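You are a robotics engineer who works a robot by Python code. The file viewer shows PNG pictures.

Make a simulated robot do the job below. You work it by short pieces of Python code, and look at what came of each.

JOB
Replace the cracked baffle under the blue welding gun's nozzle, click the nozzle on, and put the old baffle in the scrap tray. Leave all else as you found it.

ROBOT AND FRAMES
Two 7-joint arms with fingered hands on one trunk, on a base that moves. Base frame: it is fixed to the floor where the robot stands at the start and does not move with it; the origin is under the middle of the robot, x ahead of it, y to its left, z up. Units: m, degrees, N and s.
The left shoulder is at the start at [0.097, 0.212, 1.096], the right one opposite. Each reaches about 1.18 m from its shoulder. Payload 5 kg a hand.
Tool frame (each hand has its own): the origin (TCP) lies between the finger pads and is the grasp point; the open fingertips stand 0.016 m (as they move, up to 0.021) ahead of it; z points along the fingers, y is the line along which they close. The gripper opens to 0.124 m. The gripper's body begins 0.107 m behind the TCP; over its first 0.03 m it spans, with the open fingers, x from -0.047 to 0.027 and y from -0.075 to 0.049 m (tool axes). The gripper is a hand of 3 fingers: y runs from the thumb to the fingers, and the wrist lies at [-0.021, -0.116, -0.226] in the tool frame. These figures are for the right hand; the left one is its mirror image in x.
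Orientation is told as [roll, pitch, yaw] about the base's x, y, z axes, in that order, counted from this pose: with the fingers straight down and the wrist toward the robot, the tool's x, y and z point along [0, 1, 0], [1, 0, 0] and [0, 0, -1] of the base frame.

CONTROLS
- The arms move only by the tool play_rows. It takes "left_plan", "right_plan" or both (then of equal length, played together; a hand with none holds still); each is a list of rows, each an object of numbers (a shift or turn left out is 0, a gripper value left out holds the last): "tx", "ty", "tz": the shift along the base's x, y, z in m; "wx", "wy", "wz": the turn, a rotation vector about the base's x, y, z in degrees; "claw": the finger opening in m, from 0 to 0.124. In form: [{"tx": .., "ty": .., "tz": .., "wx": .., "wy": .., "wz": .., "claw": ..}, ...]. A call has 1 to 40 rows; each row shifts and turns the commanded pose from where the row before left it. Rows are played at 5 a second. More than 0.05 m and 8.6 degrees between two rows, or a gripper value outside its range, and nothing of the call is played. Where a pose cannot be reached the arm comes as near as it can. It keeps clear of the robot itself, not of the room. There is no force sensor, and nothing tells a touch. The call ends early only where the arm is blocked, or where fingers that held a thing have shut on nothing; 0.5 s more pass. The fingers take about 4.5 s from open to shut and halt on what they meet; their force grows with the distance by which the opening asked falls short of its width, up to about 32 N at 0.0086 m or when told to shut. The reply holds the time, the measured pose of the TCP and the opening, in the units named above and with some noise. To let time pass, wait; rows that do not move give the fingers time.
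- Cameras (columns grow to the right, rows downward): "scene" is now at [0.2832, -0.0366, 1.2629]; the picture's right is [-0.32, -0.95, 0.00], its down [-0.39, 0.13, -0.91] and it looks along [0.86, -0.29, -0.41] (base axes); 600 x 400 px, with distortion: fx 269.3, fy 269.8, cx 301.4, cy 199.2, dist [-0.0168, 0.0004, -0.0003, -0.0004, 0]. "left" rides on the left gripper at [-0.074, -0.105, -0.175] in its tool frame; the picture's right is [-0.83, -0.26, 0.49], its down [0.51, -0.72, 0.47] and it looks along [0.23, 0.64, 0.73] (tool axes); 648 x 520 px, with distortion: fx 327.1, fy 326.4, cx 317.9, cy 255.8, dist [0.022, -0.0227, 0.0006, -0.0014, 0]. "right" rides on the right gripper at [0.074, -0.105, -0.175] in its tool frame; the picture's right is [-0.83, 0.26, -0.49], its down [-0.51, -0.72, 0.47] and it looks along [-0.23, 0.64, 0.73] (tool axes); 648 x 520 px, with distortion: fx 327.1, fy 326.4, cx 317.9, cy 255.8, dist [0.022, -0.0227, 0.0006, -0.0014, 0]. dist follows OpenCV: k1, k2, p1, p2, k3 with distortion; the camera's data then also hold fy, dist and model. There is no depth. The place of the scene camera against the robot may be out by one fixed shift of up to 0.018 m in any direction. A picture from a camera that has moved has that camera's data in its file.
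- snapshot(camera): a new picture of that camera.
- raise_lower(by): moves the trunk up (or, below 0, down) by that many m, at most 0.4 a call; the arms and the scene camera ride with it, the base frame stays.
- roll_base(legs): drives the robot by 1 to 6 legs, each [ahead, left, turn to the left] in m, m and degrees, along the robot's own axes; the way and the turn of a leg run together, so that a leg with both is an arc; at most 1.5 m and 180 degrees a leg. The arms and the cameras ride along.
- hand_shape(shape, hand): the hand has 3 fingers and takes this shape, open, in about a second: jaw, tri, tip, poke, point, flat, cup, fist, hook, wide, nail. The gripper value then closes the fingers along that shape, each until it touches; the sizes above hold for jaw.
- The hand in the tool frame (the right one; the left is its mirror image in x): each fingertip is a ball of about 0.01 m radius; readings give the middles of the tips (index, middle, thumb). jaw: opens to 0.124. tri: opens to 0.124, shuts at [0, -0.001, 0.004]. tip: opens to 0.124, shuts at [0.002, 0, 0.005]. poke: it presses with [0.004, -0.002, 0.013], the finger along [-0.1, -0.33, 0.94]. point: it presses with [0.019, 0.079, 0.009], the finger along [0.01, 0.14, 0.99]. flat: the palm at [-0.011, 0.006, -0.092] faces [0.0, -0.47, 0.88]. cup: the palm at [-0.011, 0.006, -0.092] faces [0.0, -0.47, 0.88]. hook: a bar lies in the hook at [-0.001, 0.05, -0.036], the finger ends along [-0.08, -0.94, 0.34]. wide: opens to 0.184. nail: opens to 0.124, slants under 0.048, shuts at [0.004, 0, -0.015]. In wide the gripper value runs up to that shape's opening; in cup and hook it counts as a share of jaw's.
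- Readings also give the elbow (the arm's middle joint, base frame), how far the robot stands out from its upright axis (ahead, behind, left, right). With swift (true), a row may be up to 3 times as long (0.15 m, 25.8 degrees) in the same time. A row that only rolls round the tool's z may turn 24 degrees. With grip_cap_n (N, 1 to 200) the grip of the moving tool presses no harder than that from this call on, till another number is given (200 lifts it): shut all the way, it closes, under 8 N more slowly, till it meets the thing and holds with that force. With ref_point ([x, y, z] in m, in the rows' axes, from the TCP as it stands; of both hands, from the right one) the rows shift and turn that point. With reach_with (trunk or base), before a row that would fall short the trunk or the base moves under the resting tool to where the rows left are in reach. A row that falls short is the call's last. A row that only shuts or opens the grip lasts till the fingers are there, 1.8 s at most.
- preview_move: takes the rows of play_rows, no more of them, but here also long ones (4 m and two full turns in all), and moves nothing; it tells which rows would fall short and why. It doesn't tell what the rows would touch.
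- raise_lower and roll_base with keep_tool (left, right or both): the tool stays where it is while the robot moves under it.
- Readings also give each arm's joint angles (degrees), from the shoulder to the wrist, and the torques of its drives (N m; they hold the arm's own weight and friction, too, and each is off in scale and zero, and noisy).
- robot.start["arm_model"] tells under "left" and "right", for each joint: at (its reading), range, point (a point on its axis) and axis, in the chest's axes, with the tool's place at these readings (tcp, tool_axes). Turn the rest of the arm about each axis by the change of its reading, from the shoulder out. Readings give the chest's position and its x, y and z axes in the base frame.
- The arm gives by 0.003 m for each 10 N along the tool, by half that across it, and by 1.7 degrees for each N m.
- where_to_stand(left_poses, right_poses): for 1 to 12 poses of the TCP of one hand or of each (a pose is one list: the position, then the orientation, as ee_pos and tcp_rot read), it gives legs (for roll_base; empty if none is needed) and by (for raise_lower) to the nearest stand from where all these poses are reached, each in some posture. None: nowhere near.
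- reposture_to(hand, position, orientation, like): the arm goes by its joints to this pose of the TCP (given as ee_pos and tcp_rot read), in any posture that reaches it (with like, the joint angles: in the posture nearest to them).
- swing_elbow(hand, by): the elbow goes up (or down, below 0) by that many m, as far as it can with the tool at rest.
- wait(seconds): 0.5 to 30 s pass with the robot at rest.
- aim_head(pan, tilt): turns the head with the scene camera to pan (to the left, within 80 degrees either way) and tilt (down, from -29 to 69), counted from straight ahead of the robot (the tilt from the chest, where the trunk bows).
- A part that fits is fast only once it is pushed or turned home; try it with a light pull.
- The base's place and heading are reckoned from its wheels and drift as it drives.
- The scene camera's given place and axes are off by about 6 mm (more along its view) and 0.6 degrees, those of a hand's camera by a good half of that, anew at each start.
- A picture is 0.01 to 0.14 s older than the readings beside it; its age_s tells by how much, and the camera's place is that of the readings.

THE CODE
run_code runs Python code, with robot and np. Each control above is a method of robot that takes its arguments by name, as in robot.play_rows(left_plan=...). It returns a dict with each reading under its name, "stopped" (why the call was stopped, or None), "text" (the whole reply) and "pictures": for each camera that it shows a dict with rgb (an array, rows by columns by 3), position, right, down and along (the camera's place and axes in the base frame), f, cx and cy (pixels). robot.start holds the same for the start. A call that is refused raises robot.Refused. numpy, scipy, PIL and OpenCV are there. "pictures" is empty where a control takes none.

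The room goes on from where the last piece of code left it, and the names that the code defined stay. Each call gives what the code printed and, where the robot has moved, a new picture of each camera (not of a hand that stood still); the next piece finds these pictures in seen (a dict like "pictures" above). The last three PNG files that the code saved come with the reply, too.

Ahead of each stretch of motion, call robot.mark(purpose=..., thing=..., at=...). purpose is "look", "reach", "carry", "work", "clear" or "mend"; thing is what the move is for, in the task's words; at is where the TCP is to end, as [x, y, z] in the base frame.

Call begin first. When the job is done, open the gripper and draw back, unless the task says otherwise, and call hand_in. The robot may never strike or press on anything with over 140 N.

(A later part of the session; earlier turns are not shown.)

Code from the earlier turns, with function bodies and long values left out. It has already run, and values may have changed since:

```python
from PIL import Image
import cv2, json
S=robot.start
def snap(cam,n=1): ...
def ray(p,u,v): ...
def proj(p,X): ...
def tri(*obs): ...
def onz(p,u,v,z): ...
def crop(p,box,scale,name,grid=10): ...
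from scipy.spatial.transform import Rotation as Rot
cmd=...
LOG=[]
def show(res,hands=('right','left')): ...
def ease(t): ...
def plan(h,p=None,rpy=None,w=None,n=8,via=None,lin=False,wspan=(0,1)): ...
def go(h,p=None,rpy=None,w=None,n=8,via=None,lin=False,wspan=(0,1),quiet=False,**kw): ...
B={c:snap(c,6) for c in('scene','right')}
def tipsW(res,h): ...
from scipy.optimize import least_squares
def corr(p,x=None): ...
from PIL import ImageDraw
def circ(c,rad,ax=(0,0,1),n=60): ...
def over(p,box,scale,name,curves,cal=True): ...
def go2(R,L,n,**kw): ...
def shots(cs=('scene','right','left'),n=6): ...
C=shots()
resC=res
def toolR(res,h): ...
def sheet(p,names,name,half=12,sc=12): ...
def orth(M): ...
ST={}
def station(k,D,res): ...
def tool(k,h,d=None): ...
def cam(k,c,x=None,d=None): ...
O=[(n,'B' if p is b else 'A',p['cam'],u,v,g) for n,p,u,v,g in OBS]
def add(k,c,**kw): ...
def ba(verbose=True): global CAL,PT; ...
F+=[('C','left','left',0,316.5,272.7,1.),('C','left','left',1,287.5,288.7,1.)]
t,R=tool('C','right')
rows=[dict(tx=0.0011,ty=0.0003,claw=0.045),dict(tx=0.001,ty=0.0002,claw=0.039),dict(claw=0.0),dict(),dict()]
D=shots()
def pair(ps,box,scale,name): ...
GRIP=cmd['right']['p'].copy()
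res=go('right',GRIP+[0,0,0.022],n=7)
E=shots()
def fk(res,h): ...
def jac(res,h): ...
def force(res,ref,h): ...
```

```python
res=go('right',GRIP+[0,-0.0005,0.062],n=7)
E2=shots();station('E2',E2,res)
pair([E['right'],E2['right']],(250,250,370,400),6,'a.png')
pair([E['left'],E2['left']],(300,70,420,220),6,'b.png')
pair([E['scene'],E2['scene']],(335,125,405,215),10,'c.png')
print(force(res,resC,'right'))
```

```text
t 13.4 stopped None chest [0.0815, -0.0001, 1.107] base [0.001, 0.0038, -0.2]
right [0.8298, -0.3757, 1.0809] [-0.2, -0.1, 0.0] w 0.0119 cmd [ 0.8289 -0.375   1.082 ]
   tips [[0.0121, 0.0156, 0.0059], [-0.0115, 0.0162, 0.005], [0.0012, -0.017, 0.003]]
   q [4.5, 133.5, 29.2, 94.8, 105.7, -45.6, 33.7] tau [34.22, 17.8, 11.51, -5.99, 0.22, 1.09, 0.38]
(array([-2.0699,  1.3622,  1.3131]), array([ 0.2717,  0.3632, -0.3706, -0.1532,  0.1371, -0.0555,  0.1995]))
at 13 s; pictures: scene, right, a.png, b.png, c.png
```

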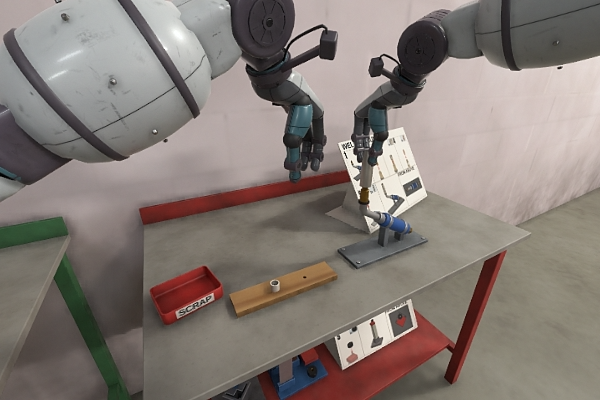

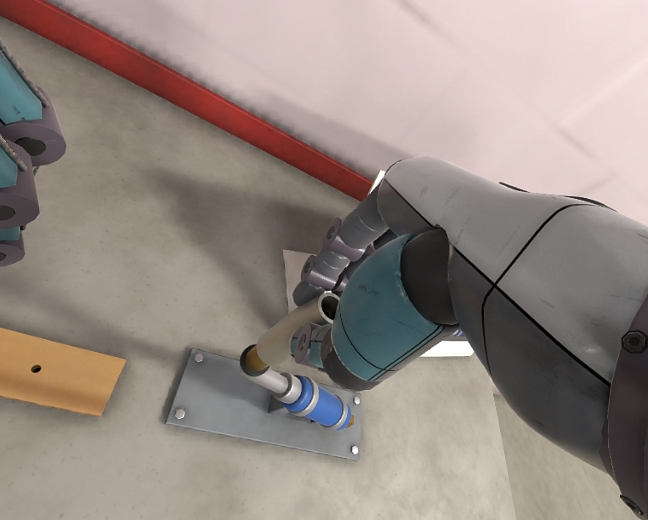

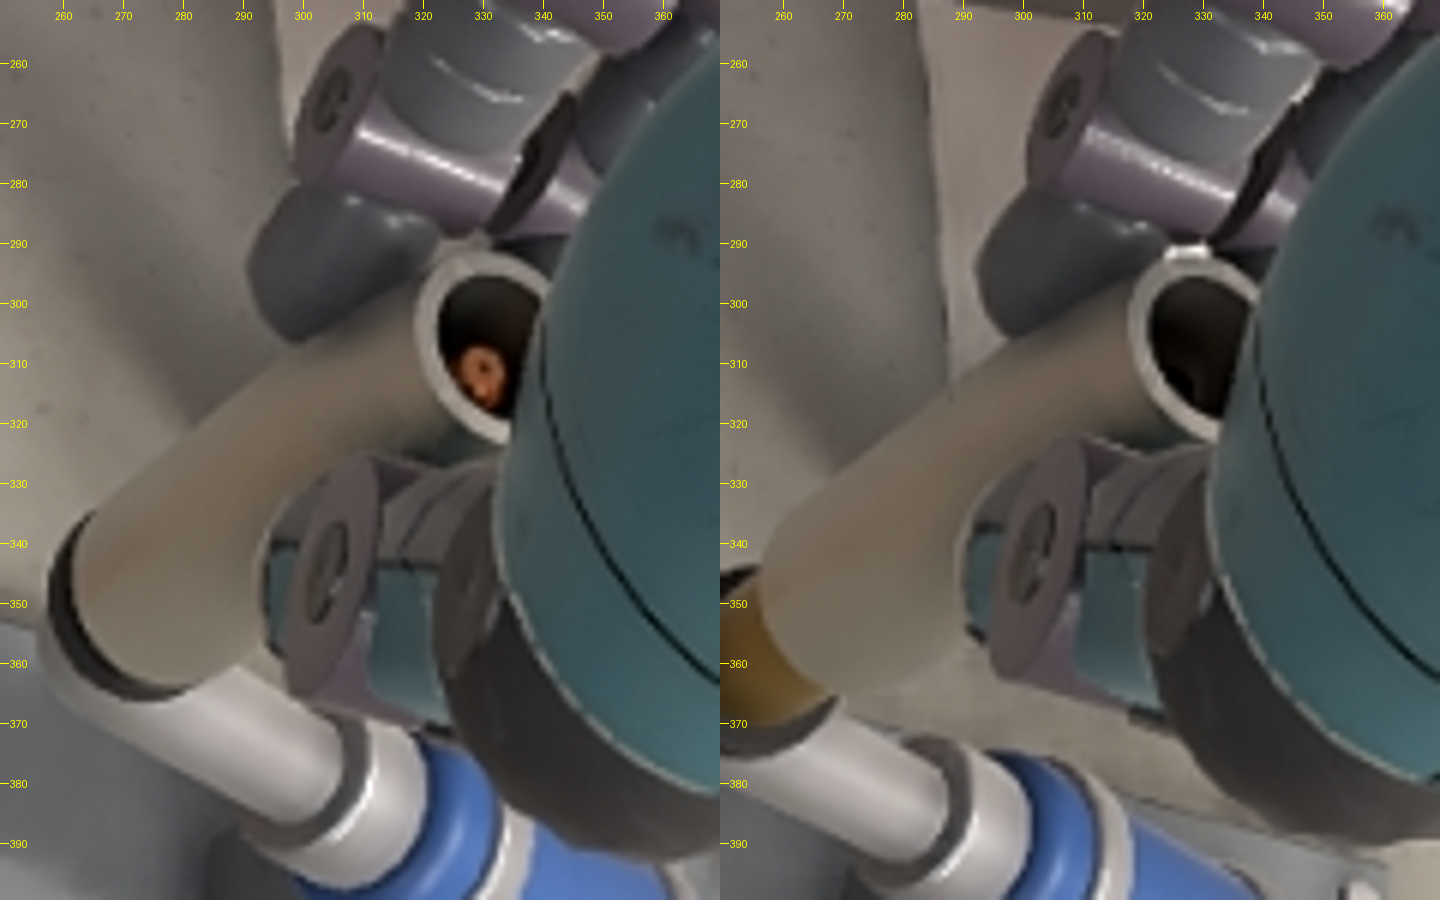

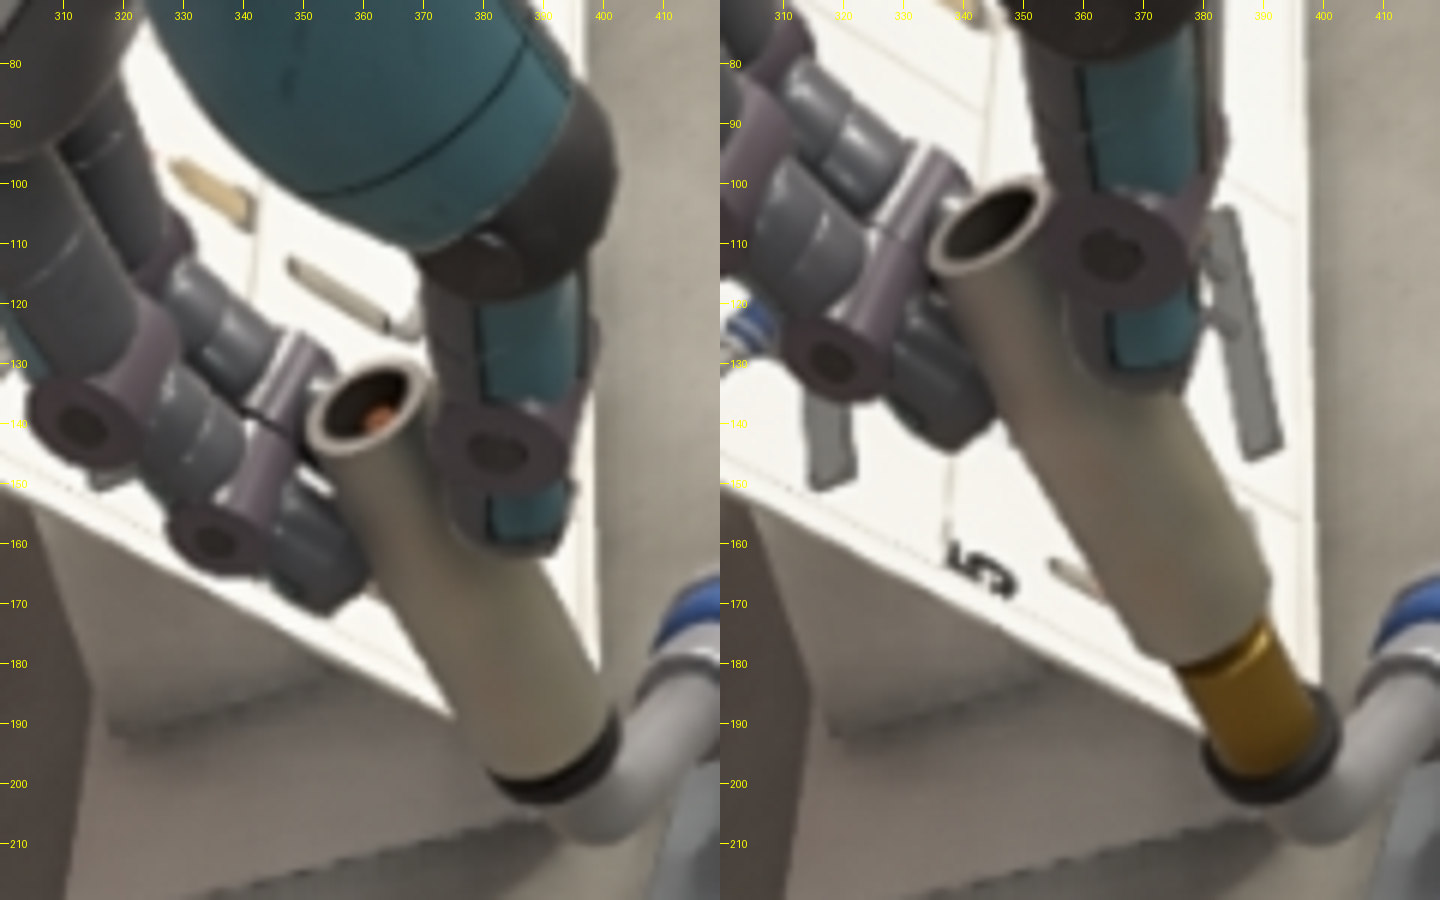

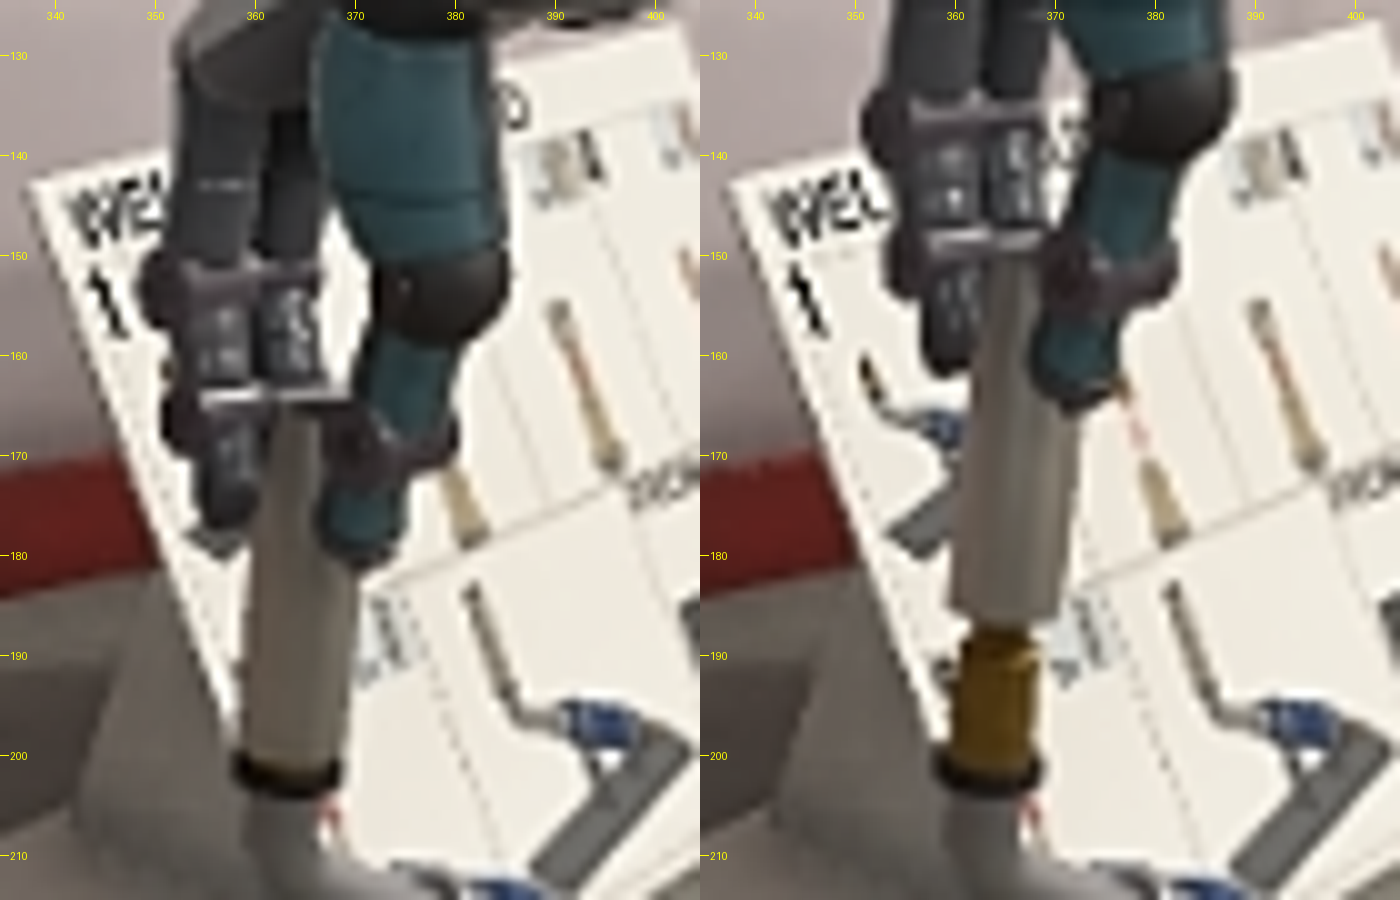

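```python
from scipy.ndimage import map_coordinates, gaussian_filter
def gray(p): return cv2.cvtColor(p['rgb'],cv2.COLOR_RGB2GRAY).astype(np.float32)
def rays(p,uv):
    K=np.array([[p['f'],0,p['cx']],[0,p['fy'],p['cy']],[0,0,1]])
    xy=cv2.undistortPoints(np.array(uv,float).reshape(-1,1,2),K,np.array(p['dist'],float))[:,0]
    return xy[:,:1]*p['right']+xy[:,1:]*p['down']+p['along']
FIX=['hole','bFR','bNR','bFL','bNL','boltFL','boltNL','boltNR','signbase']
def track(k,c,names=FIX,hw=7,sr=5):
    q=cam(k,c);g=gray(q);out=[]
    for n in names:
        X=PT[n];uv=proj(q,X)[0]
        if (X-q['position'])@q['along']<0.05 or not(hw+sr<uv[0]<g.shape[1]-hw-sr-1 and hw+sr<uv[1]<g.shape[0]-hw-sr-1):continue
        cand=[o for o in O if o[0]==n and o[1] in('A','B','C') and o[2]!='scene']
        dv=(X-q['position'])/np.linalg.norm(X-q['position'])
        o=max(cand,key=lambda o:dv@((X-cam(o[1],o[2])['position'])/np.linalg.norm(X-cam(o[1],o[2])['position'])))
        qr=cam(o[1],o[2]);off=np.array(o[3:5])-proj(qr,X)[0]
        up=4;a=np.arange(-hw*up,hw*up+1)/up;U,V=np.meshgrid(a+uv[0],a+uv[1])
        d=rays(q,np.c_[U.ravel(),V.ravel()]);W=q['position']+d*((X[2]-q['position'][2])/d[:,2:])
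        ur=proj(qr,W)+off;T=map_coordinates(gray(qr),[ur[:,1],ur[:,0]],order=1,mode='nearest').reshape(U.shape).astype(np.float32)
        a=np.arange(-(hw+sr)*up,(hw+sr)*up+1)/up;U,V=np.meshgrid(a+uv[0],a+uv[1]);I=map_coordinates(g,[V,U],order=1).astype(np.float32)
        M=cv2.matchTemplate(I,T,cv2.TM_CCOEFF_NORMED);_,mx,_,loc=cv2.minMaxLoc(M)
        if mx>0.75 and 0<loc[0]<M.shape[1]-1 and 0<loc[1]<M.shape[0]-1:
            x,y=loc;sx=(M[y,x-1]-M[y,x+1])/(2*(M[y,x-1]-2*mx+M[y,x+1]));sy=(M[y-1,x]-M[y+1,x])/(2*(M[y-1,x]-2*mx+M[y+1,x]))
            out.append((n,uv+np.array([x+sx,y+sy])/up-sr,0.3 if n=='hole' else 0.45 if n.startswith('bolt') else 0.7,mx))
    return out
def refine(k,c,names=FIX,v=True):
    ob=track(k,c,names)
    if not ob: print(k,c,'no points');return ob
    X=np.array([PT[o[0]] for o in ob]);Y=np.array([o[1] for o in ob]);sg=np.array([[o[2]] for o in ob])
    so=least_squares(lambda d:np.r_[d/[.7,.7,.7,.08,.08,.08],((proj(cam(k,c,None,d),X)-Y)/sg).ravel()],np.zeros(6),loss='soft_l1',f_scale=1.5)
    ST[k]['d'][c]=so.x
    if v:print(k,c,[o[0] for o in ob],so.x.round(2),'rms',np.sqrt((so.fun[6:]**2).mean()).round(2),'tcp',tool(k,c)[0],'cmd',ST[k]['cmd'][c])
    return ob
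def axis(x): a=np.array([np.tan(np.radians(x[3])),np.tan(np.radians(x[4])),1]);return a/np.linalg.norm(a)
def contour(q,x,items):
    # x: top centre (mm) + tilt; items: ('c',depth,r,a0,a1) arc (0 = towards camera) or ('s',d0,r0,d1,r1,side)
    top=x[:3]*1e-3;ax=axis(x);v=q['position']-top;e1=v-ax*(v@ax);dist=np.linalg.norm(e1);e1/=dist;e2=np.cross(ax,e1);P=[];T=[]
    for it in items:
        if it[0]=='c':
            _,d,r_,a0,a1=it;t=np.radians(np.linspace(a0,a1,max(3,int(abs(a1-a0)/12))))
            P.append(top-ax*d*1e-3+r_*1e-3*(np.outer(np.cos(t),e1)+np.outer(np.sin(t),e2)));T.append(-np.outer(np.sin(t),e1)+np.outer(np.cos(t),e2))
        else:
            _,d0,r0,d1,r1,sd=it;f=np.linspace(0,1,max(3,int(abs(round(d1-d0))/2.5)));d=(d0+(d1-d0)*f)*1e-3;r_=(r0+(r1-r0)*f)*1e-3;k=(r1-r0)/(d1-d0)
            t=sd*np.arccos(np.clip((r_-k*(v@ax+d))/dist,-1,1));rad=np.outer(np.cos(t),e1)+np.outer(np.sin(t),e2)
            P.append(top-np.outer(d,ax)+r_[:,None]*rad);T.append(-ax+k*rad)
    P=np.vstack(P);T=np.vstack(T);u=proj(q,P);t=proj(q,P+1e-4*T)-u;t/=np.linalg.norm(t,axis=1,keepdims=True)
    return u,np.c_[t[:,1],-t[:,0]]
def edges(q,u,n,sr):
    im=q['rgb'].astype(float);a=np.arange(-sr-1,sr+1.01,0.125);X=u[:,None]+n[:,None]*a[None,:,None]
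    x0,y0=np.maximum(X.reshape(-1,2).min(0).astype(int)-5,0);x1,y1=X.reshape(-1,2).max(0).astype(int)+6
    I=np.stack([map_coordinates(im[y0:y1,x0:x1,c],[X[...,1]-y0,X[...,0]-x0],order=3,mode='nearest') for c in range(3)],-1)
    g=np.linalg.norm(I[:,12:]-I[:,:-12],axis=2);a=a[6:-6];j=(g*np.exp(-0.5*(a/(sr*1.2))**2)).argmax(1)
    for _ in range(4):
        i=np.arange(len(j));jl=np.maximum(j-1,0);jr=np.minimum(j+1,len(a)-1);j=np.where(g[i,jl]>g[i,j],jl,np.where(g[i,jr]>g[i,j],jr,j))
    st=g[np.arange(len(j)),j];w=np.clip(st/35,0,1)*(j>0)*(j<len(a)-1)
    return u+n*a[j][:,None],w
def fitrev(views,x0,prior,srs=(3,2,1.2),name=None,sc=8):
    x0=np.array(x0,float);x=x0.copy();prior=np.array(prior,float)
    its=lambda it,x:it(x) if callable(it) else it
    for sr in srs:
        Ed=[]
        for q,it in views:
            u,n=contour(q,x,its(it,x));e,w=edges(q,u,n,sr);Ed.append((e,n,w))
        f=lambda x:np.concatenate([(x-x0)/prior]+[((contour(q,x,its(it,x))[0]-e)*n).sum(1)*w/0.4 for (q,it),(e,n,w) in zip(views,Ed)])
        so=least_squares(f,x,loss='cauchy',f_scale=1.5,diff_step=None,x_scale='jac');x=so.x
    if name:
        ims=[]
        for (q,it),(e,n,w) in zip(views,Ed):
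            u,_=contour(q,x,its(it,x));lo=u.min(0).astype(int)-8;hi=u.max(0).astype(int)+9;s_=int(min(520/(hi[0]-lo[0]),760/(hi[1]-lo[1])))
            crop(q,(*lo,*hi),s_,'/tmp/t.bmp');im=Image.open('/tmp/t.bmp').copy();d=ImageDraw.Draw(im)
            for a in (e[w>0.3]-lo+.5)*s_:d.ellipse([a[0]-1,a[1]-1,a[0]+1,a[1]+1],fill=(255,0,0))
            for a in (u-lo+.5)*s_:d.ellipse([a[0]-1,a[1]-1,a[0]+1,a[1]+1],fill=(0,255,0))
            ims.append(im)
        out=Image.new('RGB',(sum(i.width for i in ims),max(i.height for i in ims)));o=0
        for i in ims:out.paste(i,(o,0));o+=i.width
        out.save(name)
    print('fit',x.round(2),'sd',np.sqrt(np.diag(np.linalg.pinv(so.jac.T@so.jac))).round(2),'med',np.median(np.abs(so.fun)).round(2))
    return x
for k in('D','E','E2'):
    for c in('right','left'):refine(k,c)
full=lambda x:[('c',0,x[5],-180,180),('c',0,x[6],-180,180),('s',30,x[7],80,x[7],1),('s',30,x[7],80,x[7],-1),('c',x[8],x[7],-70,70)]
xN=fitrev([(cam('C','left'),full),(cam('B','right'),full),(cam('A','right'),full)],[*PT['noz']*1e3,0,0,10.7,8,14,87],[2,2,2,.01,.01,1,1,1,3],srs=(1.2,1,0.8),name='a.png')
```

```text
D right ['hole', 'bFR', 'bNR', 'boltFL', 'boltNL', 'boltNR', 'signbase'] [ 0.7   0.33 -0.14  0.02 -0.02 -0.02] rms 0.33 tcp [ 0.8284 -0.3738  1.0199] cmd [ 0.8289 -0.3745  1.02  ]
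D left ['hole', 'bFR', 'bNR', 'boltFL', 'boltNL', 'boltNR', 'signbase'] [ 0.22 -1.22 -0.27 -0.02 -0.01  0.01] rms 0.51 tcp [ 0.7496 -0.1854  1.0984] cmd [ 0.75  -0.185  1.1  ]
E right ['hole', 'bFR', 'bNR', 'boltFL', 'boltNL', 'boltNR', 'signbase'] [ 0.61 -0.85 -0.43 -0.04 -0.02  0.05] rms 0.43 tcp [ 0.829  -0.3743  1.0416] cmd [ 0.8289 -0.3745  1.042 ]
E left ['hole', 'bFR', 'bNR', 'boltFL', 'boltNL', 'boltNR', 'signbase'] [ 0.24 -1.21 -0.27 -0.02 -0.01  0.01] rms 0.52 tcp [ 0.7496 -0.1855  1.0983] cmd [ 0.75  -0.185  1.1  ]
E2 right ['hole', 'bFR', 'bNR', 'boltFL', 'boltNL', 'boltNR', 'signbase'] [ 0.64  0.01 -0.07  0.01 -0.04 -0.03] rms 0.33 tcp [ 0.83   -0.3765  1.0811] cmd [ 0.8289 -0.375   1.082 ]
E2 left ['hole', 'bFR', 'bNR', 'boltFL', 'boltNL', 'boltNR', 'signbase'] [ 0.18 -1.15 -0.28 -0.02 -0.01  0.01] rms 0.51 tcp [ 0.75   -0.1858  1.0979] cmd [ 0.75  -0.185  1.1  ]
fit [ 829.86 -375.27 1055.78   -0.      0.     10.8     8.2    13.96   86.37] sd [0.07 0.05 0.11 0.01 0.01 0.06 0.05 0.05 0.25] med 0.3
at 13 s; pictures: a.png
```

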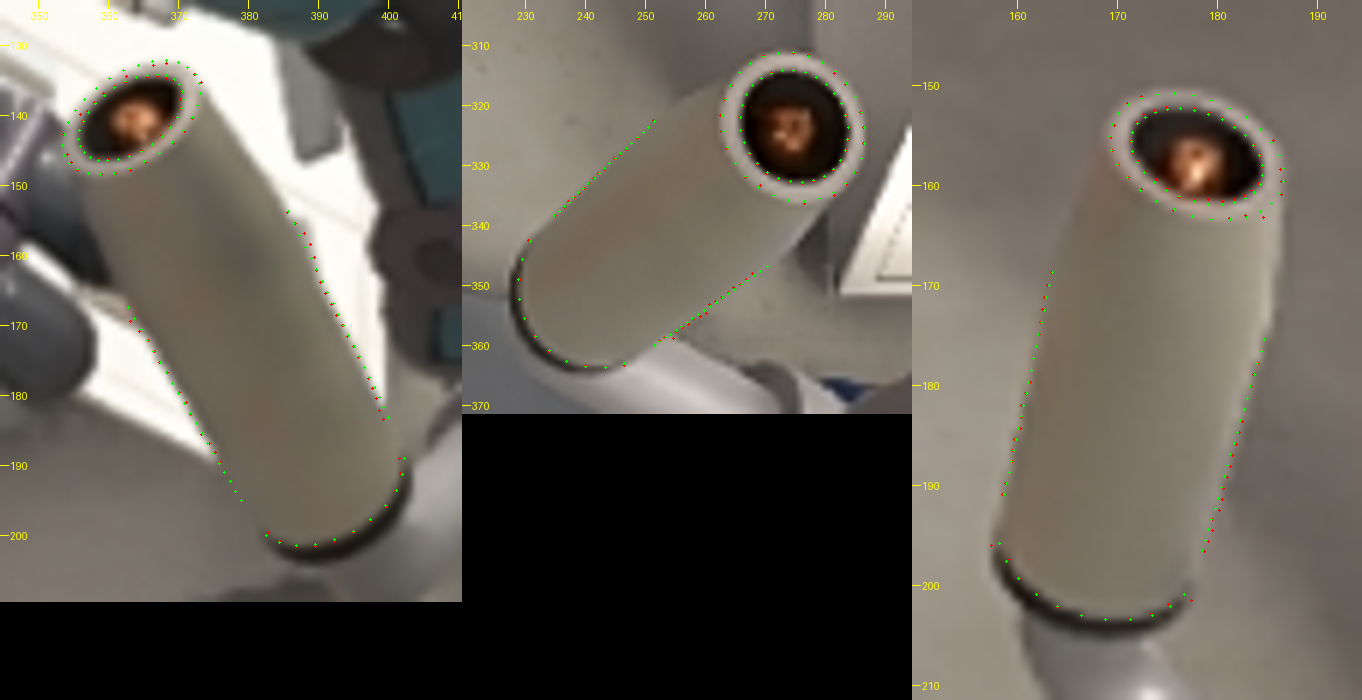

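```python
G=xN[:3]*1e-3;LN=86.4
nzL=[('c',0,8.2,-180,180),('s',45,14,82,14,1),('s',45,14,82,14,-1),('c',LN,14,-70,70)]
nzR=[('c',0,8.2,-170,20),('c',0,10.8,-170,20),('s',45,14,82,14,-1),('c',LN,14,-85,80)]
nzS=[('s',45,14,82,14,1),('s',45,14,82,14,-1),('c',LN,14,-50,50)]
def nozfit(k,x0,name=None,scene=False,srs=(3,2,1.2)):
    v=[(cam(k,'left'),nzL),(cam(k,'right'),nzR)]+([(cam(k,'scene'),nzS)] if scene else [])
    x=fitrev(v,x0,[5,5,5,5,5],name=name,srs=srs);t,R=tool(k,'right');bot=x[:3]-axis(x)*LN
    print(k,'top-G',(x[:3]-G*1e3).round(1),'bot-seat',(bot-G*1e3+[0,0,LN]).round(1),'tool top',(R.T@(x[:3]-t*1e3)).round(1),'tool bot',(R.T@(bot-t*1e3)).round(1));return x
x=nozfit('D',xN[:5]);x=nozfit('E',[829.5,-374,1060.5,0,0],'a.png',True)
t2=tri((cam('E2','left'),344.5,106.8),(cam('E2','right'),331,307.8))[0]
xE2=nozfit('E2',[*t2*1e3,-1,-1.5],'b.png',True)
```

```text
fit [ 829.46 -374.74 1056.8    -0.08    0.11] sd [0.25 0.16 0.27 0.14 0.1 ] med 0.24
D top-G [-0.4  0.5  1. ] bot-seat [-0.3  0.4  1. ] tool top [ -0.8   1.1 -36.9] tool bot [-1.2  1.1 49.5]
fit [ 830.21 -374.49 1061.02    0.63    0.02] sd [0.18 0.13 0.23 0.1  0.09] med 0.26
E top-G [0.3 0.8 5.2] bot-seat [-0.6  0.7  5.2] tool top [ -0.2   1.3 -19.5] tool bot [-0.2  0.  66.9]
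fit [ 833.3  -377.16 1096.4     3.21   -1.95] sd [0.14 0.11 0.16 0.11 0.09] med 0.24
E2 top-G [ 3.4 -1.9 40.6] bot-seat [-1.4  1.1 40.8] tool top [ -0.7   3.4 -15.3] tool bot [ 2.6 -1.8 70.9]
at 13 s; pictures: a.png, b.png
```

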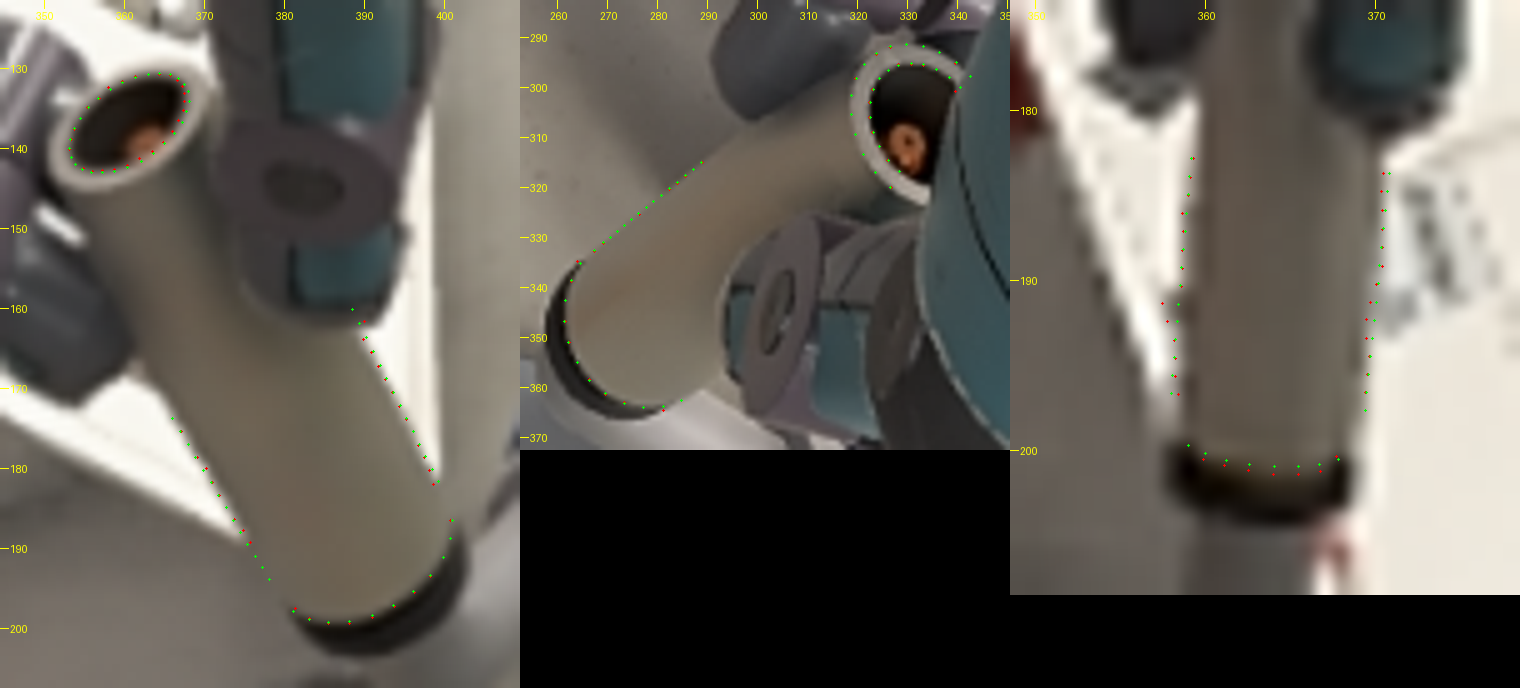

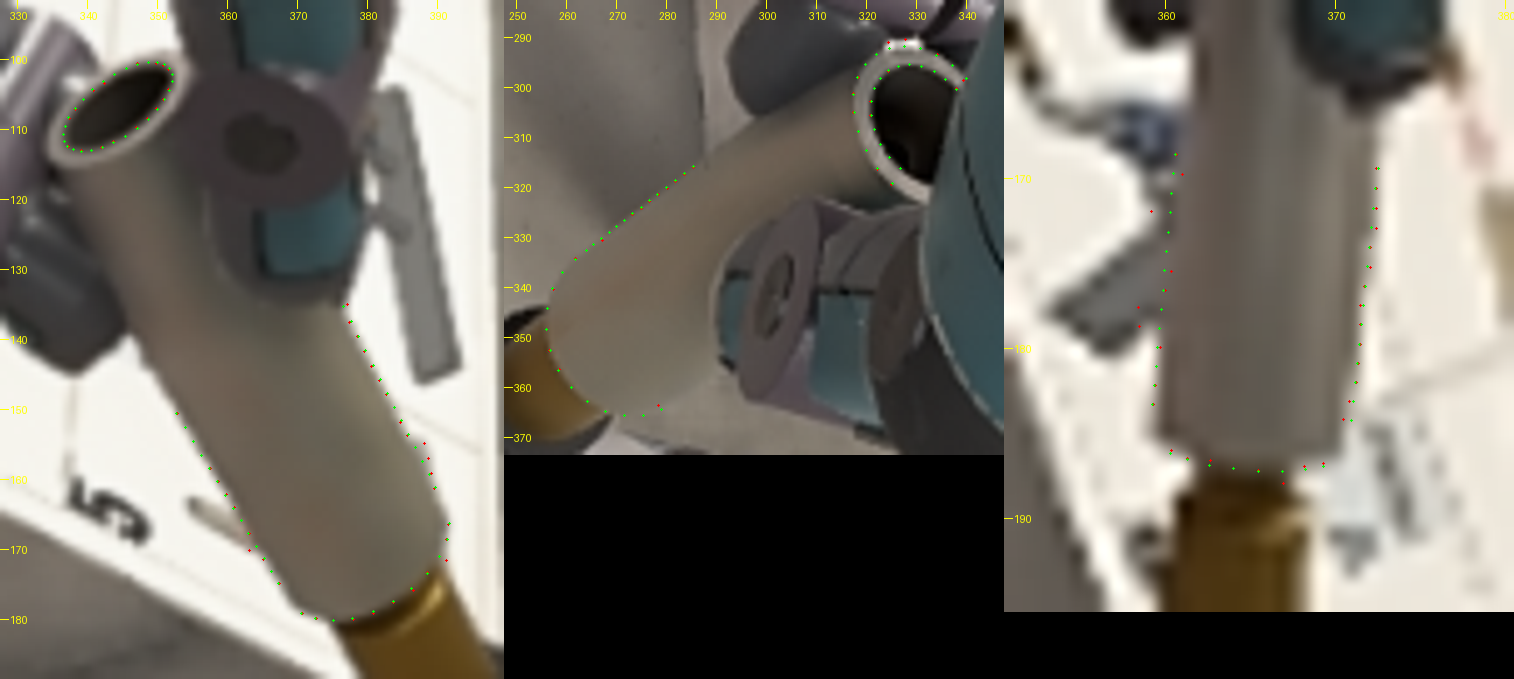

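```python
res=robot.wait(seconds=1.5);show(res,('right',))
E3=shots();station('E3',E3,res)
for c in('right','left'):refine('E3',c)
xE3=nozfit('E3',xE2,'b.png',True)
pair([E2['right'],E3['right']],(250,250,370,400),6,'a.png')
```

```text
t 14.9 stopped None chest [0.0812, -0.0001, 1.107] base [0.001, 0.0038, -0.2]
right [0.8295, -0.3757, 1.081] [-0.2, -0.1, 0.0] w 0.0109 cmd [ 0.8289 -0.375   1.082 ]
   tips [[0.0121, 0.0156, 0.0059], [-0.0115, 0.0162, 0.005], [0.0005, -0.0181, 0.0034]]
   q [4.5, 133.5, 29.2, 94.8, 105.7, -45.7, 33.7] tau [33.9, 18.2, 11.76, -6.34, 0.18, 1.16, 0.44]
E3 right ['hole', 'bFR', 'bNR', 'boltFL', 'boltNL', 'boltNR', 'signbase'] [ 0.51  0.02 -0.07  0.01 -0.03 -0.03] rms 0.35 tcp [ 0.8295 -0.3765  1.0812] cmd [ 0.8289 -0.375   1.082 ]
E3 left ['hole', 'bFR', 'bNR', 'boltFL', 'boltNL', 'boltNR', 'signbase'] [ 0.18 -1.13 -0.28 -0.02 -0.01  0.01] rms 0.51 tcp [ 0.7498 -0.1857  1.0981] cmd [ 0.75  -0.185  1.1  ]
fit [ 832.4  -377.46 1096.57    2.81   -2.2 ] sd [0.14 0.11 0.17 0.11 0.09] med 0.25
E3 top-G [ 2.5 -2.2 40.8] bot-seat [-1.7  1.1 41. ] tool top [ -1.    2.9 -15.4] tool bot [ 2.6 -1.6 70.8]
at 15 s; pictures: scene, b.png, a.png
```

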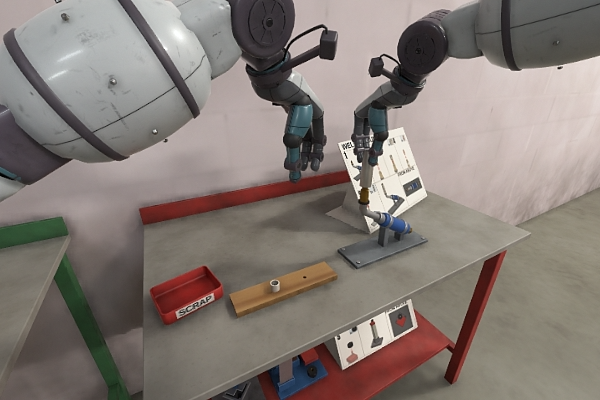

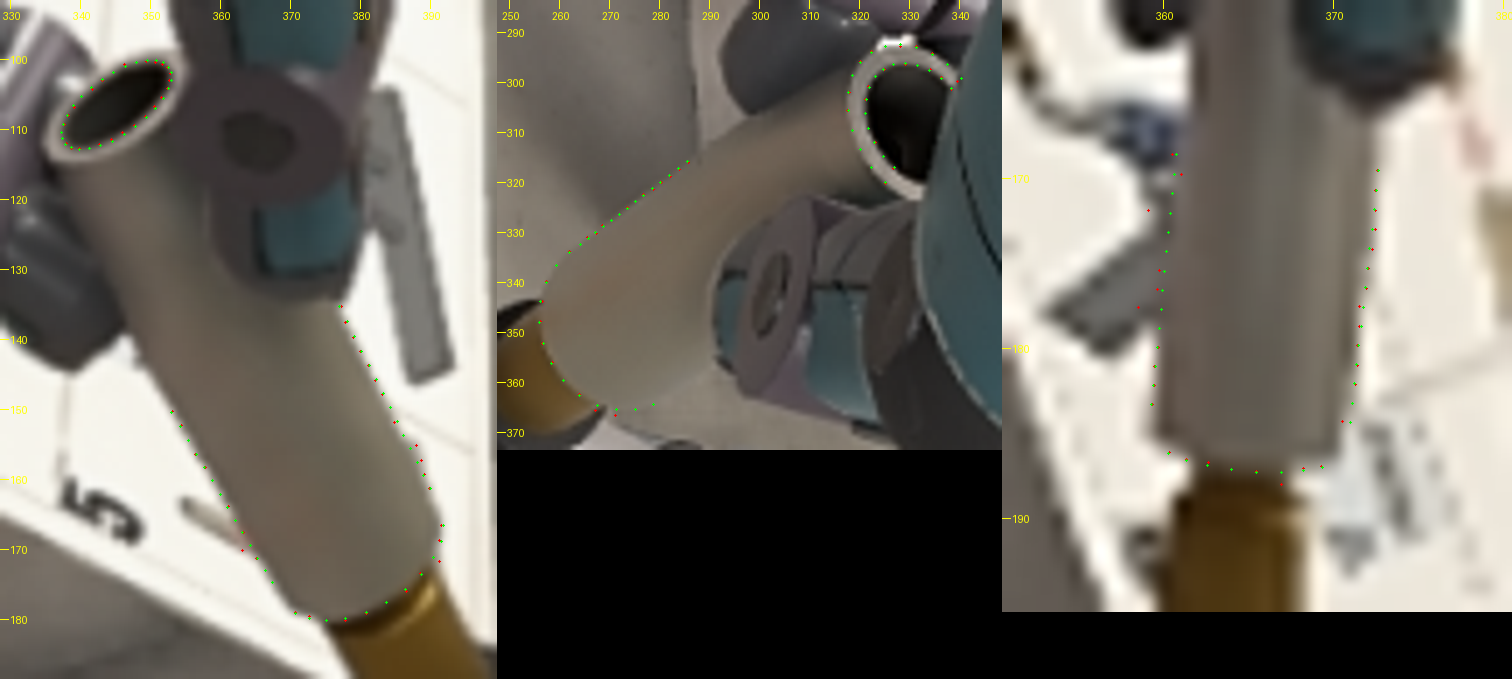

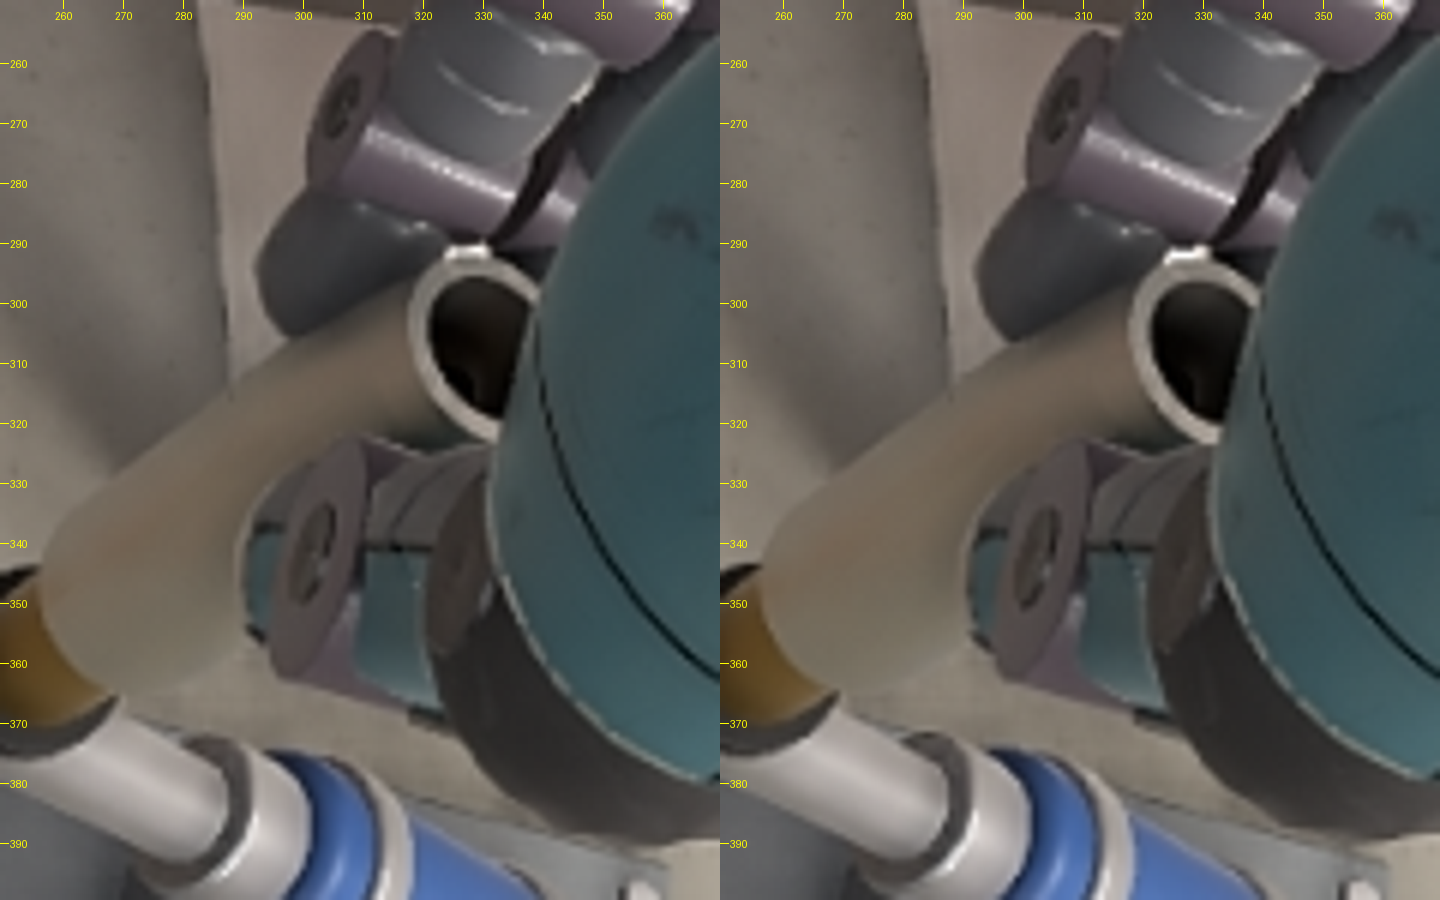

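```python
def align(k,h,x,L,target):
    # commanded pose that puts the held part upright with its bottom centre at target (relative to the state at station k)
    t,R=tool(k,h);ax=axis(x);bot=x[:3]*1e-3-ax*L*1e-3
    c=np.cross(ax,[0,0,1]);Q=Rot.from_rotvec(c/np.linalg.norm(c)*np.arcsin(np.linalg.norm(c)))
    t2=np.array(target)+Q.apply(t-bot)
    return t2,t2-t+ST[k]['cmd'][h],(Q*cmd[h]['R']).as_euler('xyz',degrees=True)
SEAT=G-[0,0,LN*1e-3]
pa,pr,rpy=align('E3','right',xE3,LN,SEAT+[0,0,0.068]);p=(pa+pr)/2;print(pa,pr,rpy)
r1,n1=plan('right',[p[0],p[1],1.087],rpy,n=3,lin=True);cmd['right']=n1
r2,n2=plan('right',p,n=4,lin=True);cmd['right']=n2
res=robot.play_rows(right_plan=r1+r2);show(res,('right',))
def look(k,res,cs=('right','left')):
    D=shots();station(k,D,res)
    for c in cs:refine(k,c)
    return D
E4=look('E4',res)
xE4=nozfit('E4',[*(G*1e3+[0,0,68]),0,0],'b.png',True,srs=(4,3,2,1.2))
pair([E3['right'],E4['right']],(230,250,350,400),6,'a.png')
crop(E4['left'],(300,50,420,220),6,'c.png')
```

```text
[ 0.8278 -0.3749  1.1083] [ 0.8271 -0.3734  1.1091] [-2.1962 -2.8118  0.0539]
t 16.7 stopped None chest [0.0806, -0.0002, 1.1074] base [0.001, 0.0038, -0.2]
right [0.8279, -0.3753, 1.1077] [-2.2, -2.9, -0.1] w 0.0114 cmd [ 0.8274 -0.3742  1.1087]
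   tips [[0.013, 0.0132, 0.0052], [-0.0115, 0.0162, 0.005], [0.0, -0.0179, 0.0027]]
   q [7.3, 134.1, 28.7, 95.9, 103.3, -45.8, 35.3] tau [32.31, 18.1, 11.03, -7.41, -0.37, 1.12, 0.24]
E4 right ['hole', 'bFR', 'bNR', 'boltFL', 'boltNL', 'boltNR', 'signbase'] [-0.43  0.5   0.43  0.02  0.02  0.02] rms 0.39 tcp [ 0.8267 -0.3754  1.108 ] cmd [ 0.8274 -0.3742  1.1087]
E4 left ['hole', 'bFR', 'bNR', 'boltFL', 'boltNL', 'boltNR', 'signbase'] [ 0.24 -1.19 -0.26 -0.02 -0.01  0.01] rms 0.52 tcp [ 0.7495 -0.1856  1.0984] cmd [ 0.75  -0.185  1.1  ]
fit [ 827.74 -375.47 1125.18    0.79    0.23] sd [0.15 0.11 0.15 0.1  0.09] med 0.42
E4 top-G [-2.1 -0.2 69.4] bot-seat [-3.3 -0.6 69.4] tool top [ -0.7   1.9 -17.1] tool bot [ 2.3 -3.6 69.1]
at 17 s; pictures: scene, right, b.png, a.png, c.png
```

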